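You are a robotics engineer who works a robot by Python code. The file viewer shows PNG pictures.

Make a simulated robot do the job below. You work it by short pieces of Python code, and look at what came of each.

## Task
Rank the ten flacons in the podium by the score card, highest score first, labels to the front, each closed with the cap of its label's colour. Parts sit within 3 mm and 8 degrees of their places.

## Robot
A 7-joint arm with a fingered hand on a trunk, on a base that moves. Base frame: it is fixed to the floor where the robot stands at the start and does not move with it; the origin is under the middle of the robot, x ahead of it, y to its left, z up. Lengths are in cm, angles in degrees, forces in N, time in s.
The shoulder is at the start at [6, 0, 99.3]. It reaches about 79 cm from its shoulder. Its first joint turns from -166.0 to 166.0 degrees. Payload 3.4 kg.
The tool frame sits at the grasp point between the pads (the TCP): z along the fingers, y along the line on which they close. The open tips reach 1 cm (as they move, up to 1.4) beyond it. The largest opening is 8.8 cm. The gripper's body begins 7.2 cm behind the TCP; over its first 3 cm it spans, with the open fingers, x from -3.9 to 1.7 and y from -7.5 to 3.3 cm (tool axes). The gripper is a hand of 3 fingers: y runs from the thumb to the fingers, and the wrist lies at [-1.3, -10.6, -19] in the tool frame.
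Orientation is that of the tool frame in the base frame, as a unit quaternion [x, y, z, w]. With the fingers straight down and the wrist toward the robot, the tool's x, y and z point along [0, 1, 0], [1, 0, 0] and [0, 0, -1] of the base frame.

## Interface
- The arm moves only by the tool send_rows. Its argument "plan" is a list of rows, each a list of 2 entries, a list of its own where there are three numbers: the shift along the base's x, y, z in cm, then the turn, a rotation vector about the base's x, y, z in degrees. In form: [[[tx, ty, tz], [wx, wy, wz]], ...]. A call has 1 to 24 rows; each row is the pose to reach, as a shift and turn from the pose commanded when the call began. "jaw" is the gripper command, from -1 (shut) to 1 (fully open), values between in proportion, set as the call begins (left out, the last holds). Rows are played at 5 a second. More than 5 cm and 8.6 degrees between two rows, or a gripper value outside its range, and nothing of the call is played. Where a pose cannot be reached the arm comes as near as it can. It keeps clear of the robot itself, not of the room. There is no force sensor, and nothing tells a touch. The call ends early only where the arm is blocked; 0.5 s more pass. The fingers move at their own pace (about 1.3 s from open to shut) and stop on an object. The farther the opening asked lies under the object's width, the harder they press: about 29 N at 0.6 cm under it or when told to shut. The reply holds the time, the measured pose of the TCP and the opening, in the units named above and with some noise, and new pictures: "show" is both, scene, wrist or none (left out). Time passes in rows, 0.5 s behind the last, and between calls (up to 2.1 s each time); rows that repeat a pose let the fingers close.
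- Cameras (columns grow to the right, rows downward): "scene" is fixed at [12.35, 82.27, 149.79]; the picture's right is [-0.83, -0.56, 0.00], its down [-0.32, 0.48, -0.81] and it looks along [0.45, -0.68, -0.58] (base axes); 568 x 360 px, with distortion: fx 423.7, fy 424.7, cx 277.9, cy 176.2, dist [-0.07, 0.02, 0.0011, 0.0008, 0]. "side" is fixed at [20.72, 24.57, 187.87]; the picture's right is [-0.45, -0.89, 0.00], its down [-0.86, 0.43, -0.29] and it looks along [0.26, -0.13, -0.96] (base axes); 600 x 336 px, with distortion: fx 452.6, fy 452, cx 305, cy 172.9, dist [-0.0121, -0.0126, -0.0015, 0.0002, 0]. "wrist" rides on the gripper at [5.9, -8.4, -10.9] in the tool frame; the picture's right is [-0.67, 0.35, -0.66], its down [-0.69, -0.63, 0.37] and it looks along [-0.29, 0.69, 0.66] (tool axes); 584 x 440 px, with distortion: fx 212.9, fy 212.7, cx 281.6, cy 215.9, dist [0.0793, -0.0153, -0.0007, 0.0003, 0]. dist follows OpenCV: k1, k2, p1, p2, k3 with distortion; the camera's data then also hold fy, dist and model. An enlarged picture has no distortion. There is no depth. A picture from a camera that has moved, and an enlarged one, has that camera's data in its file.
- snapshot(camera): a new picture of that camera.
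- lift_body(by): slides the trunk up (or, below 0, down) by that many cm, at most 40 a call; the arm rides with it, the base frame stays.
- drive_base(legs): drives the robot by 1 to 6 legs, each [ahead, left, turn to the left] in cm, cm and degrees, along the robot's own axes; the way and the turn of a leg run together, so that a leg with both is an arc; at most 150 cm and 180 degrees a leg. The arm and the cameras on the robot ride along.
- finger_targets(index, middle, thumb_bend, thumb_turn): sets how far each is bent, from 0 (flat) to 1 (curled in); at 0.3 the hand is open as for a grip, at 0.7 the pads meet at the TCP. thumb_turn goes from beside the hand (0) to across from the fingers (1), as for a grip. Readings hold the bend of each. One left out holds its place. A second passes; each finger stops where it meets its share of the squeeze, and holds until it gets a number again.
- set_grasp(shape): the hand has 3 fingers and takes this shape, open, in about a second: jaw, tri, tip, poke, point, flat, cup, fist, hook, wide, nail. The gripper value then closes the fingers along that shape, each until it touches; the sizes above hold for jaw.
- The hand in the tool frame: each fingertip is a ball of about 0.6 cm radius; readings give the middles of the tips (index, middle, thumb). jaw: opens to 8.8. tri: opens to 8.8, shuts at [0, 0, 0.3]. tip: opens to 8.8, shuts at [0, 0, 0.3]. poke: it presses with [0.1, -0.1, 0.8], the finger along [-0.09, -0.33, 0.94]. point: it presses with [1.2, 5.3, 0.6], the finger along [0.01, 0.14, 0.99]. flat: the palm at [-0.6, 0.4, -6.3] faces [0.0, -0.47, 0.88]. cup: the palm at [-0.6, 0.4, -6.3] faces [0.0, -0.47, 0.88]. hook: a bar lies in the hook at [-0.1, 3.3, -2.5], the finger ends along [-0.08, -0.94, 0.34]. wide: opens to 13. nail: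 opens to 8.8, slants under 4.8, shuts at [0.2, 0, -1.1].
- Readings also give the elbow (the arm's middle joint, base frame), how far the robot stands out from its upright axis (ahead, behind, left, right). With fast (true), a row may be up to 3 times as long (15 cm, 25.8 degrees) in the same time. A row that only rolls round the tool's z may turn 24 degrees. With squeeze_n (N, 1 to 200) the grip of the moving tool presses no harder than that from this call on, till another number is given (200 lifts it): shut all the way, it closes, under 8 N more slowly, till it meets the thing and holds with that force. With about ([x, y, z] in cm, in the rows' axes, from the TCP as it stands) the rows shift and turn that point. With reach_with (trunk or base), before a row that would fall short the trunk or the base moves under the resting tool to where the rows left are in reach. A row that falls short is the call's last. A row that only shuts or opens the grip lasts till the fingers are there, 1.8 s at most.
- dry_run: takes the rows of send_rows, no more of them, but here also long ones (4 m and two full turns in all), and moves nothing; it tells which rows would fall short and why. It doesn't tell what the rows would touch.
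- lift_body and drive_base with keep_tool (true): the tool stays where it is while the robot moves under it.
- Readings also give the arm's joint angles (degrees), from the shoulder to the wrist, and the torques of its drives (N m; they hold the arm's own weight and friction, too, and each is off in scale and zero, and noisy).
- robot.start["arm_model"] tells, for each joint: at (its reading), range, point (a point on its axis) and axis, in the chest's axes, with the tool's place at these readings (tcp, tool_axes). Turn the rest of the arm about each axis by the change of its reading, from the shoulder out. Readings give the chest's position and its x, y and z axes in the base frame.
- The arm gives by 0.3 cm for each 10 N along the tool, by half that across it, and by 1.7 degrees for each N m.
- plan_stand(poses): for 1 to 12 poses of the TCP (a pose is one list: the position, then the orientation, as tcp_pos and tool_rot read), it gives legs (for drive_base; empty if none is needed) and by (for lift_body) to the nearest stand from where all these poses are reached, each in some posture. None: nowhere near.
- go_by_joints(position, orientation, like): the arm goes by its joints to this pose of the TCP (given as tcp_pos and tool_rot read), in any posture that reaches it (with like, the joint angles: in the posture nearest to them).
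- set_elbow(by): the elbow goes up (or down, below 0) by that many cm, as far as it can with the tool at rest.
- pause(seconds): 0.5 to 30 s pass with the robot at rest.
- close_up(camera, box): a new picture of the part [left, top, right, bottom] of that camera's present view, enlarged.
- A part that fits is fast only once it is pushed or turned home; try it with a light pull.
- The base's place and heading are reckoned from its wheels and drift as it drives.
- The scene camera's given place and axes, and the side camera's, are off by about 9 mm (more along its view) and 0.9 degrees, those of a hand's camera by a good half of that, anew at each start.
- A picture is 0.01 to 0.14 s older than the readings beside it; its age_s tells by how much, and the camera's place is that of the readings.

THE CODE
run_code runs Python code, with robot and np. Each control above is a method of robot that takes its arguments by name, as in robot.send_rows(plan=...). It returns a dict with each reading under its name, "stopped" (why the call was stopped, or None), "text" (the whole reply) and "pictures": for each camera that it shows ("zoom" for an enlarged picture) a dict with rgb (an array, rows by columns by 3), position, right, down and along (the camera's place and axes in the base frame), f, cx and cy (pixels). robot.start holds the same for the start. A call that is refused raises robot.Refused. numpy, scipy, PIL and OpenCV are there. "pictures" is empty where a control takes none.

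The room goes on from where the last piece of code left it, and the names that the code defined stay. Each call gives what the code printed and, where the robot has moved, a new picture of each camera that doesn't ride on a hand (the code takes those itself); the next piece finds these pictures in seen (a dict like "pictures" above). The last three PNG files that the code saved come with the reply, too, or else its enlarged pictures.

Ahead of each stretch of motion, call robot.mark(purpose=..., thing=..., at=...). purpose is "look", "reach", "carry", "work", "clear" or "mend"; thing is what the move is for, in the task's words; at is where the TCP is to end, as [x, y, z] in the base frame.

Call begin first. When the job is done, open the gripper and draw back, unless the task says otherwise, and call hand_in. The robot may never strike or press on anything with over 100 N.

Request:
begin()

```text
The code runs in /workdir/runs/start0.
time_s: 0.0
tcp_pos: [34.13, -20.57, 116.84]
tool_rot: [0.707, 0.707, -0.001, -0.001]
width: 8.77
shape: jaw
bend: [0.3, 0.3, 0.3, 0.97]
fingertips: [[0.47, 4.9, 0.23], [-0.92, 4.99, 0.25], [-0.07, -5.06, 0.07]]
joint angles: [49.2, -10.6, -1.7, 87.5, 28.1, 79.1, -50.4]
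joint torques: [0.14, -2.59, -0.3, -4.46, 0.29, -0.28, 0.0]
elbow: [5.03, 1.0, 125.72]
trunk travel left (down, up): [-46.6, 12.4]
robot x, y, heading: [-0.01, -0.21, -0.1]
stands out: [40.5, 24.5, 23.7, 26.8]
chest position: [-0.05, -0.01, 99.24]
chest axes: [[1.0, 0.0, 0.0007], [0.0, 1.0, -0.0003], [-0.0007, 0.0003, 1.0]]
at 0 s; pictures: scene, side
```

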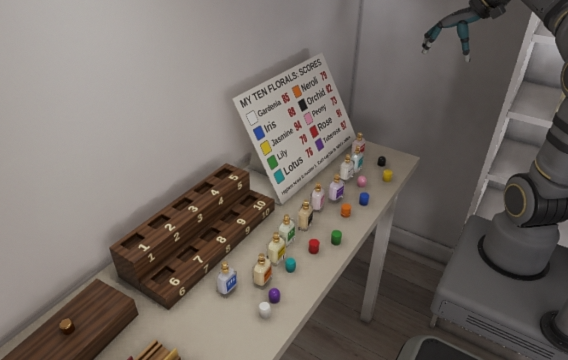

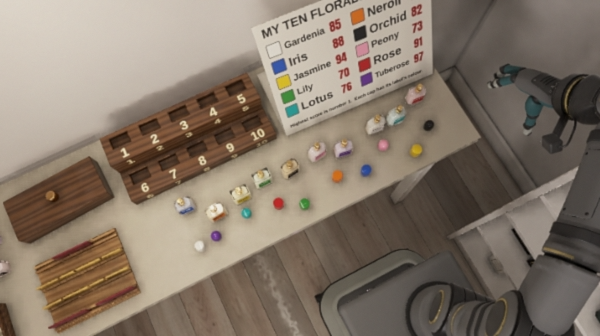

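```python
import numpy as np, cv2, json
from PIL import Image
print({k:v for k,v in robot.start.items() if k not in ('pictures','text')})
for k,p in robot.start['pictures'].items():
    print(k,{a:b for a,b in p.items() if a!='rgb'})
r=robot.close_up(camera='scene',box=[225,45,375,205])
print({a:b for a,b in r['pictures']['zoom'].items() if a!='rgb'}, r['pictures']['zoom']['rgb'].shape)
r=robot.close_up(camera='side',box=[245,0,445,140])
r=robot.close_up(camera='scene',box=[200,200,360,330])
```

```text
{'stopped': None, 'time_s': 0.0, 'tcp_pos': [34.13, -20.57, 116.84], 'tool_rot': [0.707, 0.707, -0.001, -0.001], 'width': 8.77, 'shape': 'jaw', 'bend': [0.3, 0.3, 0.3, 0.97], 'fingertips': [[0.47, 4.9, 0.23], [-0.92, 4.99, 0.25], [-0.07, -5.06, 0.07]], 'joint angles': [49.2, -10.6, -1.7, 87.5, 28.1, 79.1, -50.4], 'joint torques': [0.14, -2.59, -0.3, -4.46, 0.29, -0.28, 0.0], 'elbow': [5.03, 1.0, 125.72], 'trunk travel left (down, up)': [-46.6, 12.4], 'robot x, y, heading': [-0.01, -0.21, -0.1], 'stands out': [40.5, 24.5, 23.7, 26.8], 'chest position': [-0.05, -0.01, 99.24], 'chest axes': [[1.0, 0.0, 0.0007], [0.0, 1.0, -0.0003], [-0.0007, 0.0003, 1.0]], 'arm_model': {'at': [49.16, -10.56, -1.72, 87.55, 28.09, 79.06, -50.39], 'range': [[-164.0, 164.0], [-84.0, 118.0], [-147.0, 147.0], [2.0, 147.0], [-164.0, 164.0], [-115.0, 115.0], [-172.0, 172.0]], 'point': [[6.06, -0.03, -15.32], [6.07, -0.03, 0.03], [5.14, 1.05, 7.71], [5.09, 0.96, 26.26], [10.69, -5.97, 31.83], [23.67, -21.95, 36.57], [27.88, -21.95, 30.97]], 'axis': [[-0.0007, 0.0003, -1.0], [0.7566, 0.6539, -0.0003], [-0.1192, 0.1384, 0.9832], [0.7756, 0.6312, 0.0052], [0.6142, -0.7565, 0.2245], [0.6157, 0.6373, 0.4634], [0.6012, 0.0002, -0.7991]], 'slides': [False, False, False, False, False, False, False], 'tcp':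 [34.24, -20.68, 17.58], 'tool_axes': [[0.0001, 1.0, 0.0003], [1.0, -0.0001, -0.0007], [-0.0007, 0.0003, -1.0]]}}
scene {'position': array([ 12.35,  82.27, 149.79]), 'right': array([-0.8297, -0.5581,  0.    ]), 'down': array([-0.3239,  0.4815, -0.8144]), 'along': array([ 0.4546, -0.6758, -0.5803]), 'f': 423.7, 'cx': 277.9, 'cy': 176.2, 'fy': 424.7, 'dist': array([-0.07  ,  0.02  ,  0.0011,  0.0008,  0.    ]), 'model': 'radial', 'age_s': 0.049}
wrist {'position': array([ 25.75, -14.62, 127.96]), 'right': array([ 0.3482, -0.6688,  0.6568]), 'down': array([-0.6295, -0.6861, -0.3648]), 'along': array([ 0.6947, -0.2864, -0.6599]), 'f': 212.9, 'cx': 281.6, 'cy': 215.9, 'fy': 212.7, 'dist': array([ 0.0793, -0.0153, -0.0007,  0.0003,  0.    ]), 'model': 'radial', 'age_s': 0.048}
side {'position': array([ 20.72,  24.57, 187.87]), 'right': array([-0.4494, -0.8933,  0.    ]), 'down': array([-0.8556,  0.4305, -0.2873]), 'along': array([ 0.2567, -0.1291, -0.9578]), 'f': 452.6, 'cx': 305.0, 'cy': 172.9, 'fy': 452.0, 'dist': array([-0.0121, -0.0126, -0.0015,  0.0002,  0.    ]), 'model': 'radial', 'age_s': 0.043}
{'position': array([ 12.35,  82.27, 149.79]), 'right': array([-0.8297, -0.5581,  0.    ]), 'down': array([-0.3239,  0.4815, -0.8144]), 'along': array([ 0.4546, -0.6758, -0.5803]), 'f': 939.8, 'cx': 234.3, 'cy': 293.5, 'age_s': 0.049} (357, 568, 3)
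at 0 s; pictures: 002_zoom.png, 003_zoom.png, 004_zoom.png
```

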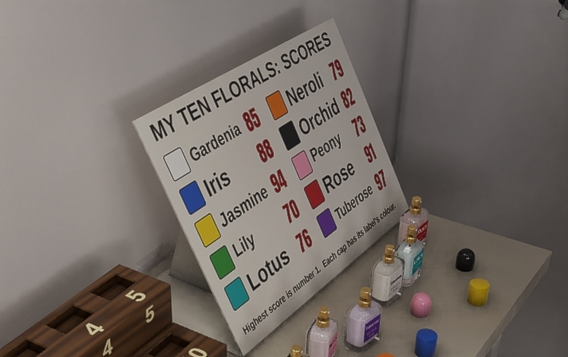

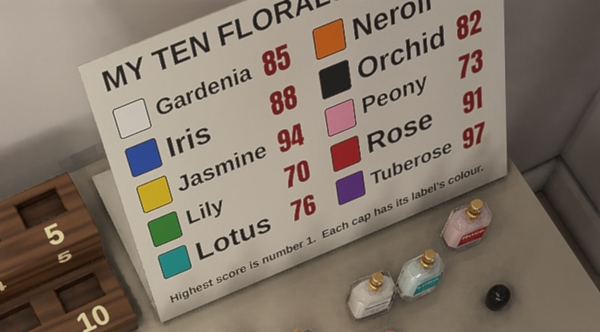

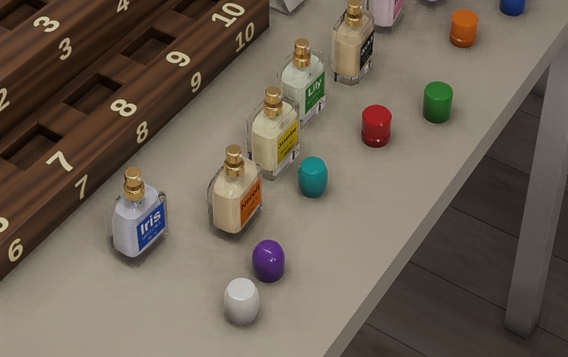

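```python
Z={}
def zoom(name,cam,box,save=True):
    r=robot.close_up(camera=cam,box=box)
    p=r['pictures']['zoom']; Z[name]=p
    if save: Image.fromarray(p['rgb']).save(name+'.png')
    print(name,p['rgb'].shape,p['f'],p['cx'],p['cy'])
    return p
zoom('side_pod','side',[90,65,290,210])
zoom('scene_pod','scene',[100,155,285,315])
zoom('side_fl1','side',[165,150,325,260])
```

```text
side_pod (332, 600, 3) 1031.0 562.9 246.5
scene_pod (357, 568, 3) 931.9 475.6 47.2
side_fl1 (332, 600, 3) 1360.4 480.8 68.8
at 0 s; pictures: side_pod.png, scene_pod.png, side_fl1.png
```

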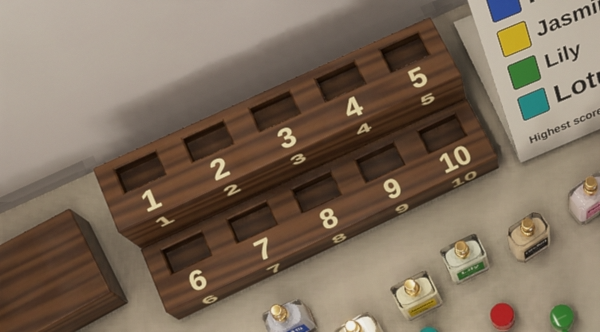

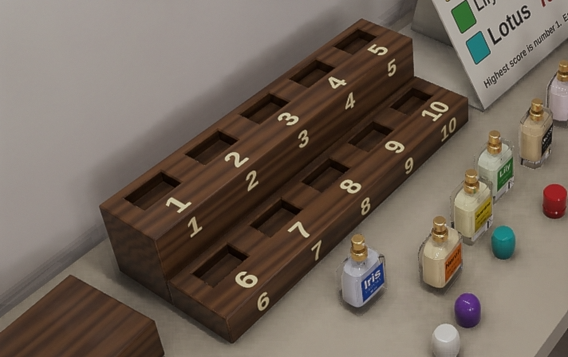

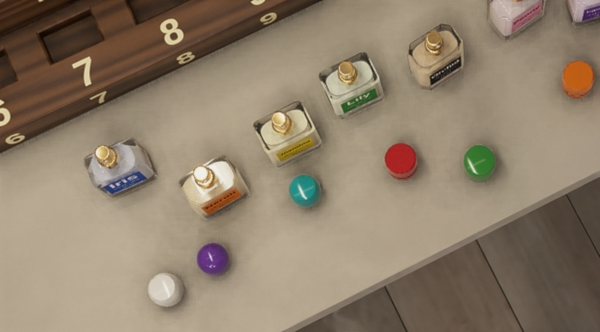

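```python
def mosaic(cam,box,scale=6,tile=None):
    # returns a pinhole picture with f=base f*scale
    base=robot.start['pictures'][cam]
    H,W=base['rgb'].shape[:2]
    tw,th=W/scale,H/scale
    F=base['f']*scale
    x0,y0,x1,y1=box
    ow,oh=int((x1-x0)*scale),int((y1-y0)*scale)
    cx=(base['cx']-x0)*scale; cy=(base['cy']-y0)*scale
    acc=np.zeros((oh,ow,3)); wt=np.zeros((oh,ow))
    nx=max(1,int(np.ceil((x1-x0-tw)/(tw*0.85)))+1); ny=max(1,int(np.ceil((y1-y0-th)/(th*0.85)))+1)
    for xs in np.linspace(x0,max(x0,x1-tw),nx):
        for ys in np.linspace(y0,max(y0,y1-th),ny):
            b=[max(0,xs),max(0,ys),min(W,xs+tw),min(H,ys+th)]
            p=robot.close_up(camera=cam,box=[float(v) for v in b])['pictures']['zoom']
            s=F/p['f']
            M=np.array([[s,0,cx-s*p['cx']],[0,s,cy-s*p['cy']]])
            im=cv2.warpAffine(p['rgb'].astype(np.float32),M,(ow,oh),flags=cv2.INTER_CUBIC)
            m=np.zeros(p['rgb'].shape[:2],np.float32); m[3:-3,3:-3]=1
            m=cv2.distanceTransform(m.astype(np.uint8),cv2.DIST_L2,3)
            m=cv2.warpAffine(m,M,(ow,oh))
            acc+=im*m[...,None]; wt+=m
    img=np.clip(acc/np.maximum(wt,1e-6)[...,None],0,255).astype(np.uint8)
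    return dict(rgb=img,position=np.array(p['position']),right=np.array(p['right']),down=np.array(p['down']),along=np.array(p['along']),f=F,cx=cx,cy=cy)
import time
t=time.time()
MS=mosaic('side',[80,55,480,275])
print(time.time()-t)
MC=mosaic('scene',[95,115,430,335])
print(time.time()-t, MS['rgb'].shape, MC['rgb'].shape)
Image.fromarray(MS['rgb']).save('MS.png');Image.fromarray(MC['rgb']).save('MC.png')
```

```text
18.133544206619263
29.5823175907135 (1320, 2400, 3) (1320, 2010, 3)
at 0 s; pictures: none, as the robot has not moved
```

View /workdir/runs/start0/MS.png

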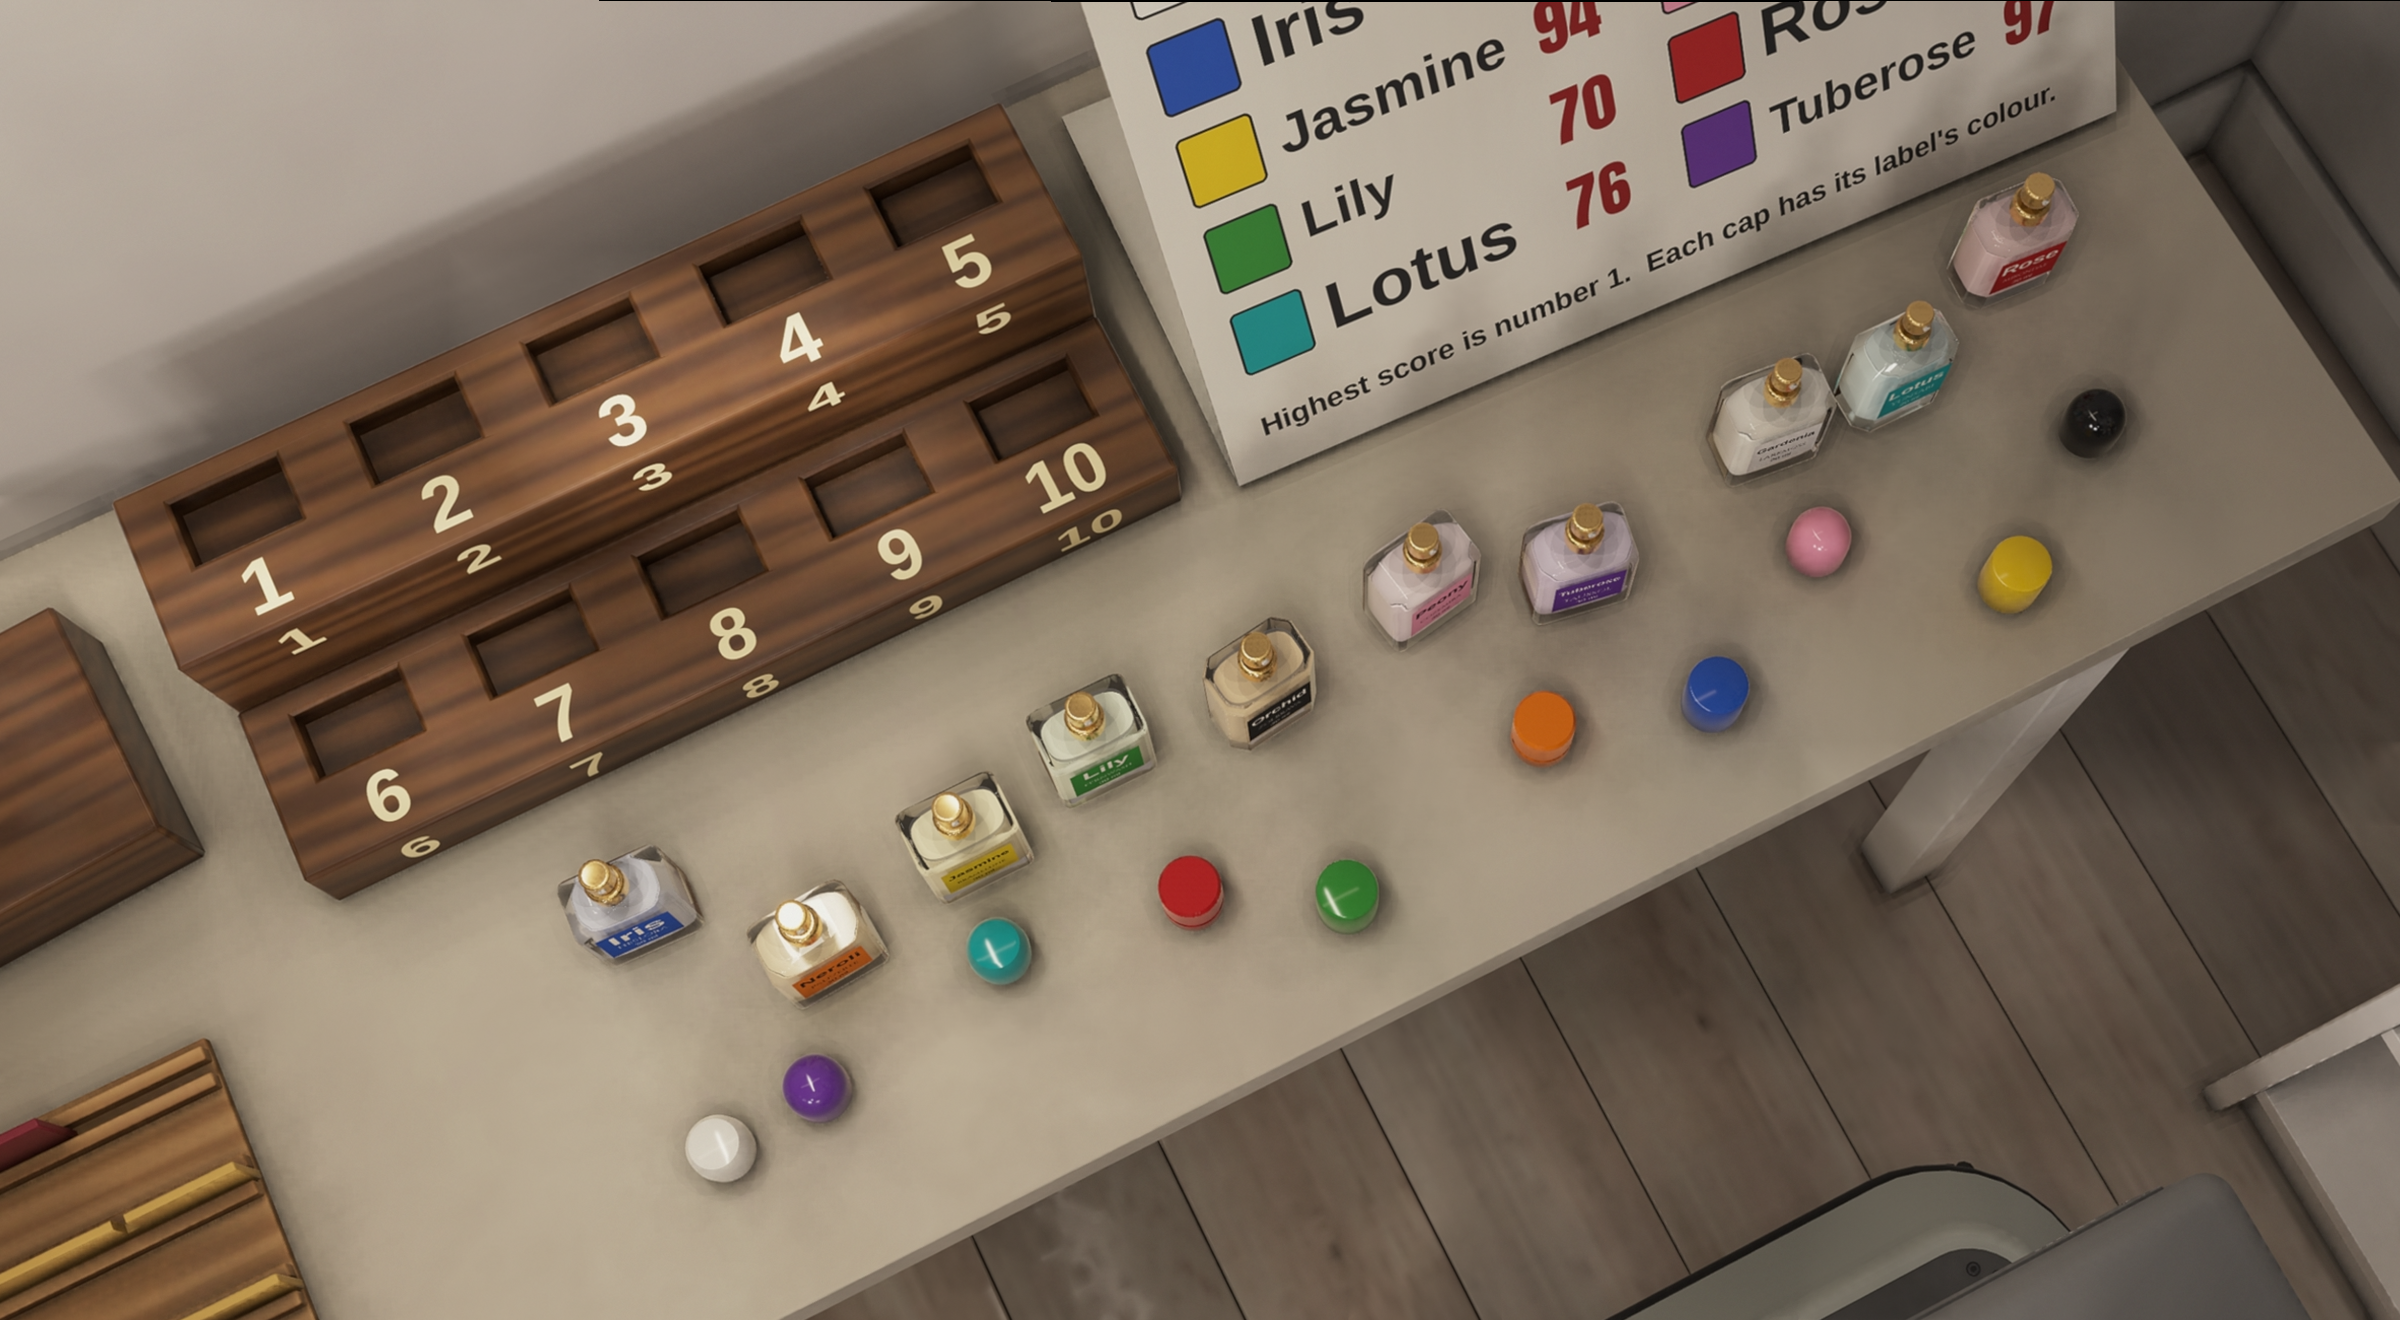

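View /workdir/runs/start0/MC.png

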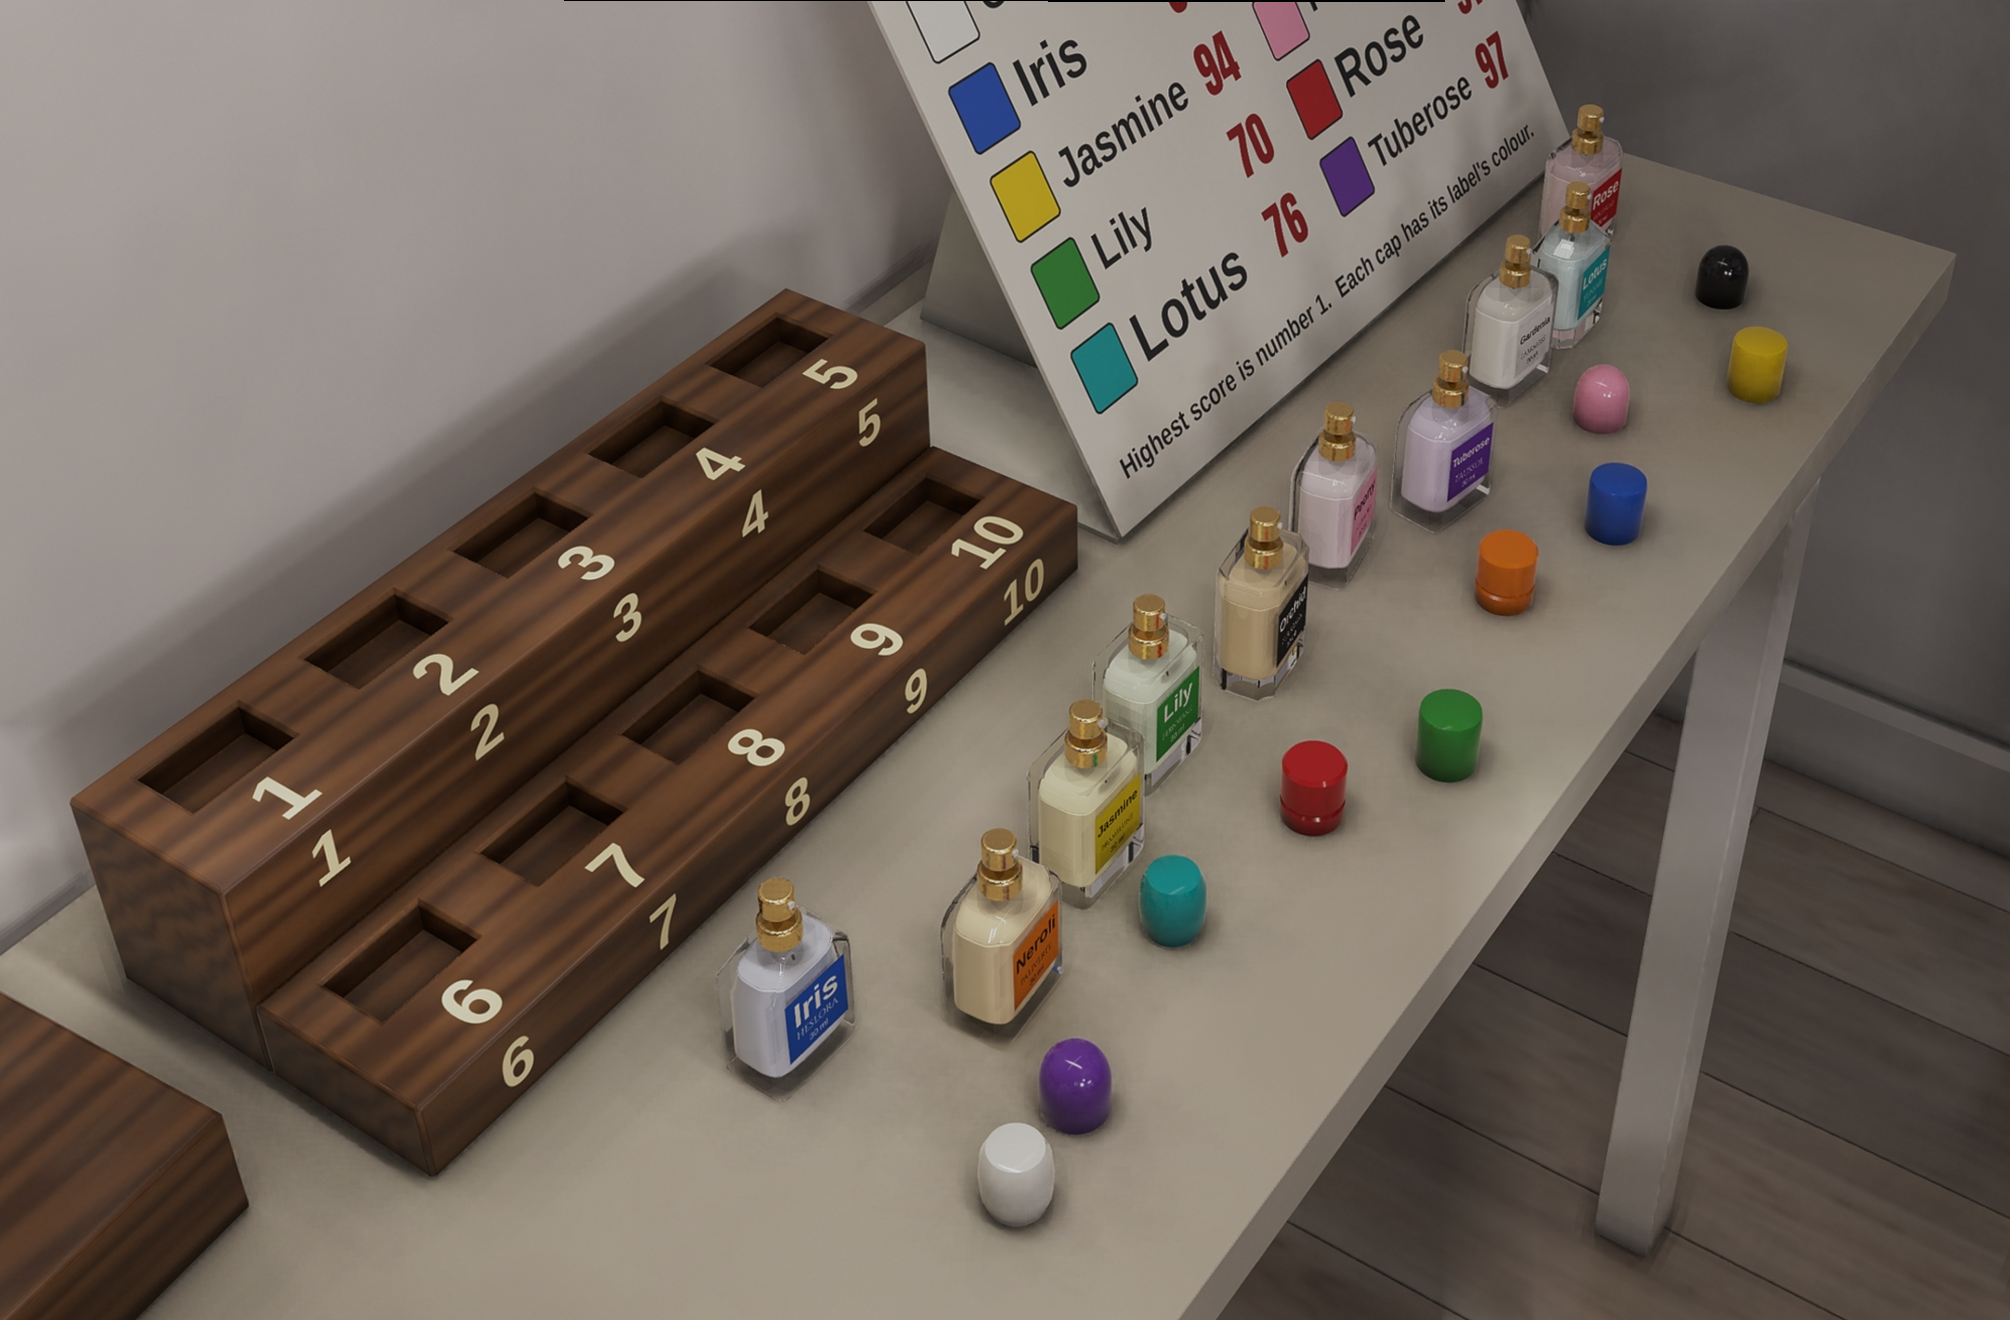

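```python
from scipy.spatial.transform import Rotation as Ro
from scipy.optimize import least_squares
def Rm(p): 
    R=np.array([p['right'],p['down'],p['along']],float).T
    U,_,Vt=np.linalg.svd(R); return U@Vt
def ray(p,uv):
    d=Rm(p)@np.array([(uv[0]-p['cx'])/p['f'],(uv[1]-p['cy'])/p['f'],1.]); return np.array(p['position'],float),d/np.linalg.norm(d)
def proj(p,X):
    X=np.asarray(X,float); c=(X-np.array(p['position']))@Rm(p)
    return np.stack([p['cx']+p['f']*c[...,0]/c[...,2],p['cy']+p['f']*c[...,1]/c[...,2]],-1)
def tri(obs):
    A=np.zeros((3,3));b=np.zeros(3);rs=[]
    for p,uv in obs:
        o,d=ray(p,uv);M=np.eye(3)-np.outer(d,d);A+=M;b+=M@o;rs.append((o,M))
    X=np.linalg.solve(A,b)
    return X,[np.linalg.norm(M@(X-o)) for o,M in rs]
def onz(p,uv,z):
    o,d=ray(p,uv);return o+d*(z-o[2])/d[2]
C={'ubl':((114,502),(71,802)),'ubr':((1000,104),(786,289)),'ufl':((180,668),(222,893)),'ufr':((1081,254),(924,343)),
'lbl':((239,714),(259,1007)),'lfl':((306,880),(419,1109)),'lfl0':((339,899),(433,1176)),'lbr':((1097,318),(932,447)),'lfr':((1177,466),(1077,506)),'lfr0':((1181,499),(1077,571)),
'card':((1240,485),(1121,540))}
PK={1:([(164,503),(279,453),(305,517),(194,568)],[(135,779),(241,702),(294,737),(190,813)]),
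2:([(345,424),(457,373),(484,435),(375,486)],[(304,660),(396,590),(449,621),(359,688)]),
3:([(521,344),(631,294),(660,355),(550,406)],[(453,551),(536,490),(589,518),(507,577)]),
4:([(694,266),(803,216),(832,277),(724,327)],[(588,454),(663,399),(715,424),(641,477)]),
5:([(863,189),(971,140),(1000,200),(894,249)],[(708,365),(778,314),(829,337),(761,387)]),
6:([(289,716),(399,665),(426,728),(318,780)],[(324,987),(421,899),(477,936),(380,1022)]),
7:([(463,638),(571,587),(599,648),(493,698)],[(480,853),(568,777),(623,811),(537,885)]),
8:([(633,558),(740,507),(769,568),(663,618)],[(622,733),(701,667),(755,697),(676,763)]),
9:([(800,479),(905,429),(935,489),(830,539)],[(749,626),(820,565),(873,592),(803,654)]),
10:([(965,402),(1068,354),(1099,413),(996,462)],[(863,528),(929,474),(981,499),(916,553)])}
for k,(a,b) in PK.items():
    for i in range(4): C[f'p{k}_{i}']=(a[i],b[i])
NZ={'Iris':((595,875),(776,888)),'Neroli':((792,914),(998,839)),'Jasmine':((950,807),(1085,710)),'Lily':((1080,706),(1149,604)),'Orchid':((1257,646),(1265,516)),'Peony':((1423,536),(1339,411)),'Tuberose':((1586,517),(1454,358)),'Gardenia':((1787,371),(1518,243)),'Lotus':((1919,314),(1578,190)),'Rose':((2039,185),(1590,112))}
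C.update(NZ)
for k,(a,b) in C.items():
    X,e=tri([(MS,a),(MC,b)]); print(k,X.round(2),np.round(e[0],2))
r=robot.snapshot(camera='wrist'); W0=r['pictures']['wrist']; Image.fromarray(W0['rgb']).save('w0.png')
zoom('h_side','side',[470,50,590,150]); zoom('h_scene','scene',[405,0,505,70])
```

```text
ubl [76.55 50.52 87.53] 0.54
ubr [76.95 12.03 87.16] 0.59
ufl [68.81 50.51 87.69] 0.51
ufr [69.3  11.94 87.13] 0.56
lbl [68.56 50.48 82.23] 0.49
lfl [60.83 50.49 82.32] 0.46
lfl0 [60.89 50.47 78.76] 0.4
lbr [69.07 11.94 81.55] 0.5
lfr [61.39 11.82 81.56] 0.53
lfr0 [61.33 11.91 77.99] 0.52
card [60.66  9.41 78.34] 0.5
p1_0 [75.45 48.7  87.76] 0.58
p1_1 [75.51 43.98 87.65] 0.53
p1_2 [72.63 44.07 87.52] 0.48
p1_3 [72.52 48.66 87.68] 0.46
p2_0 [75.45 41.19 87.63] 0.59
p2_1 [75.63 36.47 87.51] 0.53
p2_2 [72.76 36.52 87.38] 0.5
p2_3 [72.53 41.11 87.65] 0.5
p3_0 [75.55 33.68 87.58] 0.61
p3_1 [75.76 28.94 87.34] 0.57
p3_2 [72.87 28.95 87.2 ] 0.53
p3_3 [72.57 33.68 87.63] 0.53
p4_0 [75.63 26.16 87.48] 0.63
p4_1 [75.9  21.34 87.17] 0.59
p4_2 [72.95 21.39 87.1 ] 0.55
p4_3 [72.65 26.16 87.54] 0.55
p5_0 [75.76 18.66 87.41] 0.62
p5_1 [75.96 13.79 87.19] 0.6
p5_2 [73.   13.87 87.13] 0.56
p5_3 [72.77 18.65 87.42] 0.57
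p6_0 [67.48 48.67 82.24] 0.57
p6_1 [67.59 43.95 82.24] 0.49
p6_2 [64.71 44.   82.11] 0.42
p6_3 [64.57 48.64 82.25] 0.41
p7_0 [67.48 41.2  82.25] 0.51
p7_1 [67.64 36.46 82.08] 0.48
p7_2 [64.81 36.48 81.87] 0.43
p7_3 [64.66 41.1  82.14] 0.43
p8_0 [67.54 33.66 82.21] 0.55
p8_1 [67.8  28.87 81.86] 0.54
p8_2 [64.91 28.89 81.71] 0.46
p8_3 [64.74 33.62 82.06] 0.44
p9_0 [67.67 26.13 82.09] 0.58
p9_1 [67.9  21.31 81.82] 0.56
p9_2 [65.01 21.32 81.69] 0.48
p9_3 [64.8  26.11 81.96] 0.5
p10_0 [67.79 18.56 82.01] 0.57
p10_1 [67.95 13.74 81.72] 0.58
p10_2 [65.07 13.73 81.55] 0.5
p10_3 [64.87 18.56 81.93] 0.47
Iris [54.43 39.54 86.7 ] 0.4
Neroli [49.71 33.46 86.51] 0.39
Jasmine [50.91 26.37 86.33] 0.38
Lily [52.27 20.14 86.3 ] 0.45
Orchid [51.45 12.88 86.11] 0.44
Peony [52.61  4.91 85.98] 0.48
Tuberose [50.39 -1.28 85.98] 0.5
Gardenia [ 52.4  -11.67  85.67] 0.49
Lotus [ 52.22 -17.82  85.5 ] 0.5
Rose [ 55.08 -25.32  85.37] 0.53
h_side (332, 600, 3) 1489.5 -439.2 407.0
h_scene (357, 568, 3) 2041.3 -588.5 873.6
at 0 s; pictures: w0.png, h_side.png, h_scene.png
```

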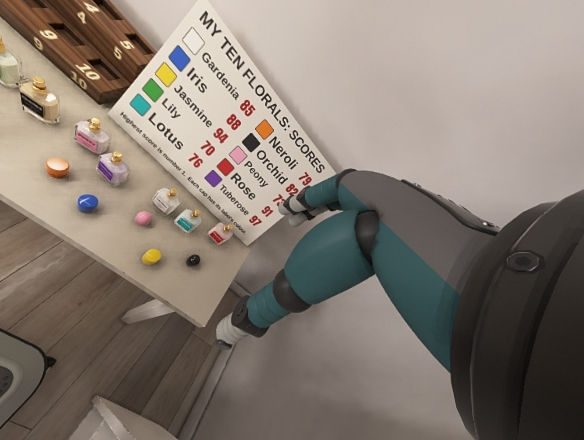

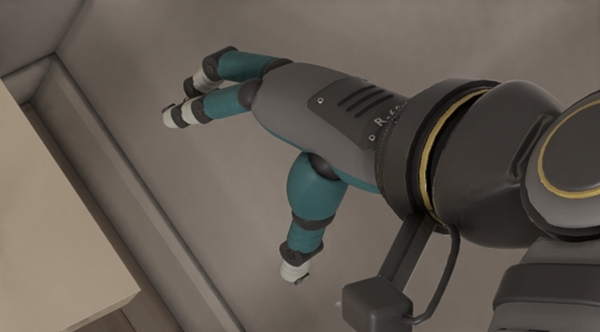

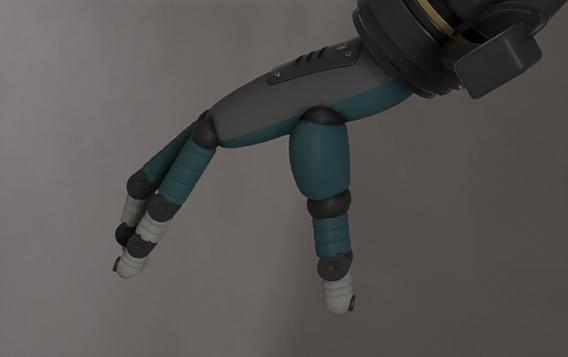

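```python
for uv in [(780,1318),(2398,500)]: print('edge side',onz(MS,uv,78.2).round(1))
for uv in [(1180,1318),(1955,254),(1630,155)]: print('edge scene',onz(MC,uv,78.2).round(1))
zoom('b_side','side',[300,170,600,336]); zoom('b_scene','scene',[340,150,568,360]); zoom('all_side','side',[0,0,600,336],save=False)
q0=[0.7071,0.7071,0,0]
poses=[[74,46.3,91]+q0,[74,46.3,102]+q0,[74.3,16,91]+q0,[55,-25,82]+q0,[45,-25,80]+q0,[43,40,80]+q0]
print(robot.plan_stand(poses=poses)['text'])
```

```text
edge side [37.7 41.2 78.2]
edge side [ 38.1 -34.8  78.2]
edge scene [37.1 40.7 78.2]
edge scene [ 37.2 -34.3  78.2]
edge scene [ 55.4 -34.1  78.2]
b_side (332, 600, 3) 891.3 11.0 5.7
b_scene (357, 568, 3) 696.8 66.4 44.6
all_side (332, 600, 3) 441.1 305.1 170.2
legs: [[22.5, 15.0, 0.0]]
by: 10.0
at 0 s; pictures: scene, side, b_side.png, b_scene.png
```

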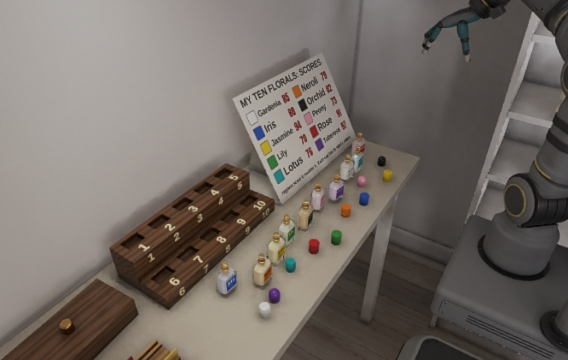

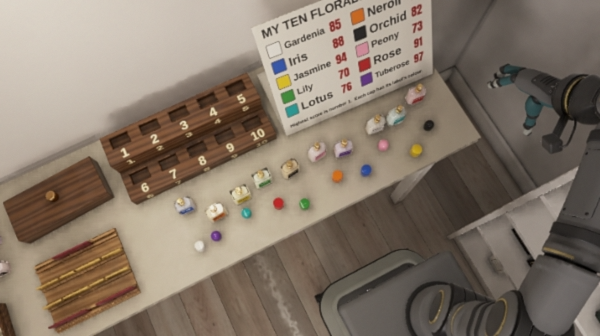

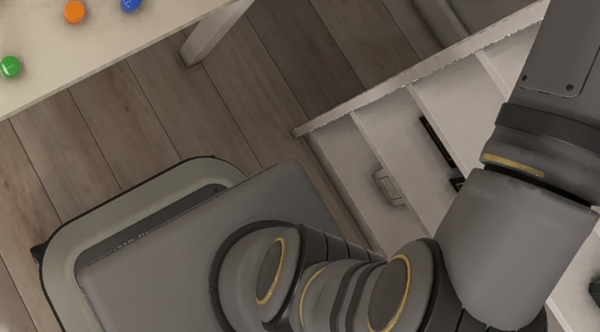

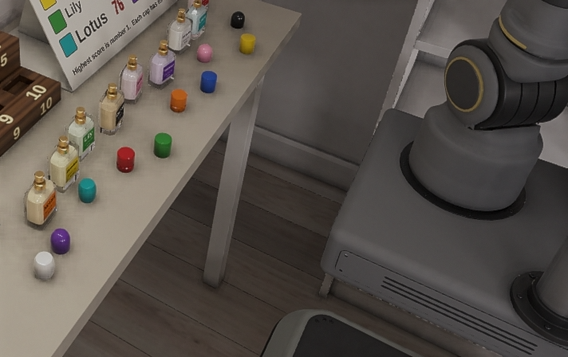

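```python
print(tri([(Z['b_side'],(295,159)),(Z['b_scene'],(385,110))]))
print(tri([(Z['b_side'],(76,270)),(Z['b_scene'],(330,245))]))
print('base front',[onz(Z['b_side'],(130,190),z).round(1) for z in (10,20,30)])
AM=robot.start['arm_model']
AP=np.array(AM['point']);AX=np.array(AM['axis']);AX/=np.linalg.norm(AX,axis=1)[:,None];AT=np.array(AM['at']);RNG=np.array(AM['range'])
T0=np.array(AM['tcp']);R0=Ro.from_matrix(np.array(AM['tool_axes']).T).as_matrix()
def fk(q,chest):
    R=np.eye(3);t=np.zeros(3);pts=[]
    for i in range(7):
        pts.append(R@AP[i]+t+chest)
        Ri=Ro.from_rotvec(AX[i]*np.radians(q[i]-AT[i])).as_matrix()
        t=R@(AP[i]-Ri@AP[i])+t; R=R@Ri
    return R@T0+t+chest,R@R0,np.array(pts)
def ik(pos,R,chest,q0,w=0.003):
    def res(q):
        p,Rq,_=fk(q,chest)
        return np.r_[p-pos,np.degrees(Ro.from_matrix(Rq@R.T).as_rotvec())*0.3,(q-q0)*w]
    s=least_squares(res,np.clip(q0,RNG[:,0]+1e-3,RNG[:,1]-1e-3),bounds=(RNG[:,0],RNG[:,1]))
    return s.x,np.linalg.norm(s.fun[:6])
RD=np.array([[0,1,0],[1,0,0],[0,0,-1.]]).T
def Rz(a): return Ro.from_euler('z',a,degrees=True).as_matrix()
print(fk(AT,np.array([0,0,99.24]))[2].round(1))
tcp=np.array(robot.start['tcp_pos'])
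def totool(X): return (X-tcp)@RD
H={'iMCP':((250,92),(207,132)),'iPIP':((195,108),(163,208)),'itip':((170,118),(128,266)),'tCMC':((322,168),(320,116)),'tMCP':((313,222),(330,205)),'tIP':((296,255),(335,267)),'ttip':((293,273),(338,300)),'mPIP':((215,66),(140,186))}
for k,(a,b) in H.items():
    X,e=tri([(Z['h_side'],a),(Z['h_scene'],b)]);print(k,totool(X).round(2),np.round(e[0],2))
for ch in ([15,15,109],[18,18,109],[20,18,109],[20,18,104]):
    print(ch)
    for P,yaw in [([74,46.3,91],0),([74,46.3,102],0),([74.3,16,91],0),([55,-25,82],0),([45,-25,80],0),([43,40,80],0),([43,10,80],0),([66,46,85],90),([66,46,85],-90),([66,16,85],90),([66,16,85],-90)]:
        q,e=ik(np.array(P,float),Rz(yaw)@RD,np.array(ch,float),AT)
        print('  ',P,yaw,q.round(0),round(e,2),fk(q,np.array(ch,float))[2][3].round(0))
```

```text
(array([ 17.10935398, -11.79511764,  80.0476087 ]), [np.float64(0.004567484650039178), np.float64(0.004567484650044215)])
(array([17.03839369, 17.57707591, 79.30056107]), [np.float64(0.5806733047842846), np.float64(0.5806733047842816)])
base front [array([24.2, -3.3, 10. ]), array([24. , -1.7, 20. ]), array([23.8, -0.2, 30. ])]
[[  6.1  -0.   83.9]
 [  6.1  -0.   99.3]
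 [  5.1   1.  107. ]
 [  5.1   1.  125.5]
 [ 10.7  -6.  131.1]
 [ 23.7 -22.  135.8]
 [ 27.9 -22.  130.2]]
iMCP [-1.38  2.97 -5.23] 0.46
iPIP [-0.94  4.29 -1.53] 0.6
itip [-1.57  5.41  1.78] 0.46
tCMC [-1.05 -2.12 -6.76] 0.3
tMCP [-1.85 -3.51 -2.68] 0.18
tIP [-1.96 -4.33  0.15] 0.29
ttip [-2.31 -4.84  1.77] 0.24
mPIP [-3.08  5.98 -1.73] 0.43
[15, 15, 109]
   [74, 46.3, 91] 0 [-54.  58. -34.  65.   8.  32.  37.] 0.01 [ 36.  33. 120.]
   [74, 46.3, 102] 0 [-46.  47. -21.  58.  -8.  46.  40.] 0.01 [ 37.  29. 125.]
   [74.3, 16, 91] 0 [ -9.  35. -11.  98.  28.  11. -24.] 0.01 [ 39.  17. 128.]
   [55, -25, 82] 0 [ 69.  56.  12.  81.  44.  34. -99.] 0.01 [ 30.  -7. 121.]
   [45, -25, 80] 0 [  81.   53.   11.   93.   50.   36. -117.] 0.01 [ 25.  -7. 122.]
   [43, 40, 80] 0 [ -12.   51.   49.  136. -113.   65.  149.] 0.02 [ 42.  22. 124.]
   [43, 10, 80] 0 [ 85.  46.  42. 147.  -6. -13. -51.] 5.21 [ 25.  -5. 125.]
   [66, 46, 85] 90 [ -9.  60.  24.  70.  21.  41. -85.] 0.0 [ 45.  20. 119.]
   [66, 46, 85] -90 [-47.  88. -29.  14.   2.  99. 130.] 1.89 [ 40.  33. 107.]
   [66, 16, 85] 90 [  28.   53.   23.   83.   21.   57. -116.] 0.0 [ 42.   5. 122.]
   [66, 16, 85] -90 [-52.  62. -52.  90.  11.  54.  99.] 0.01 [ 38.  32. 119.]
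[18, 18, 109]
   [74, 46.3, 91] 0 [-61.  51. -39.  82.  14.  25.  30.] 0.01 [ 37.  36. 123.]
   [74, 46.3, 102] 0 [-46.  35. -17.  76. -16.  40.  44.] 0.01 [ 37.  30. 128.]
   [74.3, 16, 91] 0 [  2.  29.  -3. 107.  31.   8. -34.] 0.01 [ 40.  17. 130.]
   [55, -25, 82] 0 [  72.   58.    9.   76.   44.   39. -100.] 0.0 [ 32.  -5. 120.]
   [45, -25, 80] 0 [  83.   56.    9.   86.   48.   41. -116.] 0.01 [ 27.  -5. 121.]
   [43, 40, 80] 0 [  -7.   54.   53.  144. -117.   72.  155.] 0.02 [ 46.  24. 123.]
   [43, 10, 80] 0 [  34.   38.  -18.  147.  109.   47. -160.] 5.2 [ 39.   7. 128.]
   [66, 46, 85] 90 [ -1.  54.  29.  85.  21.  35. -90.] 0.0 [ 47.  20. 122.]
   [66, 46, 85] -90 [-54.  78. -31.  38.   2.  93. 129.] 0.01 [ 41.  38. 112.]
   [66, 16, 85] 90 [  34.   50.   24.   90.   21.   56. -120.] 0.0 [ 43.   7. 123.]
   [66, 16, 85] -90 [-57.  62. -58. 101.  18.  48.  91.] 0.01 [ 40.  36. 120.]
[20, 18, 109]
   [74, 46.3, 91] 0 [-66.  49. -43.  87.  16.  23.  30.] 0.01 [ 37.  37. 124.]
   [74, 46.3, 102] 0 [-46.  31. -13.  82. -22.  39.  50.] 0.01 [ 38.  29. 130.]
   [74.3, 16, 91] 0 [  5.  26.  -0. 112.  33.   6. -37.] 0.01 [ 41.  17. 131.]
   [55, -25, 82] 0 [  74.   57.    9.   79.   45.   40. -104.] 0.0 [ 33.  -5. 120.]
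   [45, -25, 80] 0 [  85.   55.    8.   87.   48.   43. -119.] 0.01 [ 28.  -5. 121.]
   [43, 40, 80] 0 [ -12.   52.   53.  146. -115.   73.  159.] 0.02 [ 47.  25. 123.]
   [43, 10, 80] 0 [121.  57.  44. 147.  -2.   1. -88.] 5.76 [ 16.  -3. 121.]
   [66, 46, 85] 90 [  1.  51.  31.  91.  21.  32. -90.] 0.0 [ 48.  19. 123.]
   [66, 46, 85] -90 [-58.  72. -31.  49.   2.  88. 130.] 0.01 [ 41.  39. 114.]
   [66, 16, 85] 90 [  37.   47.   25.   96.   21.   54. -122.] 0.0 [ 44.   6. 125.]
   [66, 16, 85] -90 [-62.  62. -61. 106.  21.  46.  89.] 0.01 [ 40.  37. 120.]
[20, 18, 104]
   [74, 46.3, 91] 0 [-62.  40. -36.  86.  -0.  29.  39.] 0.01 [ 37.  34. 122.]
   [74, 46.3, 102] 0 [-39.  28.  -4.  77. -26.  47.  49.] 0.01 [ 38.  27. 125.]
   [74.3, 16, 91] 0 [  1.  19.  -5. 111.  19.  13. -22.] 0.01 [ 38.  18. 127.]
   [55, -25, 82] 0 [  72.   49.    6.   81.   45.   44. -100.] 0.0 [ 33.  -3. 118.]
   [45, -25, 80] 0 [  83.   47.    4.   90.   48.   47. -115.] 0.01 [ 29.  -3. 119.]
   [43, 40, 80] 0 [-27.  24.  45. 147. -91.  51. 152.] 0.65 [ 36.  26. 127.]
   [43, 10, 80] 0 [  56.   21.   -4.  147.   74.   39. -133.] 7.1 [ 33.   7. 127.]
   [66, 46, 85] 90 [  0.  44.  31.  92.  23.  37. -87.] 0.0 [ 46.  20. 121.]
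   [66, 46, 85] -90 [-59.  66. -31.  50.  -0.  92. 129.] 0.01 [ 41.  38. 112.]
   [66, 16, 85] 90 [  36.   39.   24.   97.   24.   59. -120.] 0.0 [ 42.   8. 122.]
   [66, 16, 85] -90 [-64.  55. -66. 107.  16.  51.  89.] 0.01 [ 39.  37. 118.]
at 0 s; pictures: none, as the robot has not moved
```

```python
MW0=mosaic('wrist',[0,20,330,360],scale=5)
Image.fromarray(MW0['rgb']).save('MW0.png')
def crop(p,c,w,h=None,s=3,grid=False):
    h=h or w
    x0,y0=int(round(c[0]-w/2)),int(round(c[1]-h/2))
    M=np.array([[s,0,-x0*s+(s-1)/2],[0,s,-y0*s+(s-1)/2]],float)
    im=cv2.warpAffine(p['rgb'],M,(int(w*s),int(h*s)),flags=cv2.INTER_CUBIC)
    q=dict(p);q['rgb']=im;q['f']=p['f']*s;q['cx']=p['cx']*s+M[0,2];q['cy']=p['cy']*s+M[1,2]
    return q
names=list(NZ)
rows=[]
for k in range(2):
    rows.append(np.hstack([crop(MS,np.array(NZ[n][0])+[0,40],190,190,2)['rgb'] for n in names[5*k:5*k+5]]))
    rows.append(np.hstack([crop(MC,np.array(NZ[n][1])+[0,95],190,240,2)['rgb'] for n in names[5*k:5*k+5]]))
Image.fromarray(np.vstack(rows)).save('fl.png')
```

```text
at 0 s; pictures: MW0.png, fl.png
```

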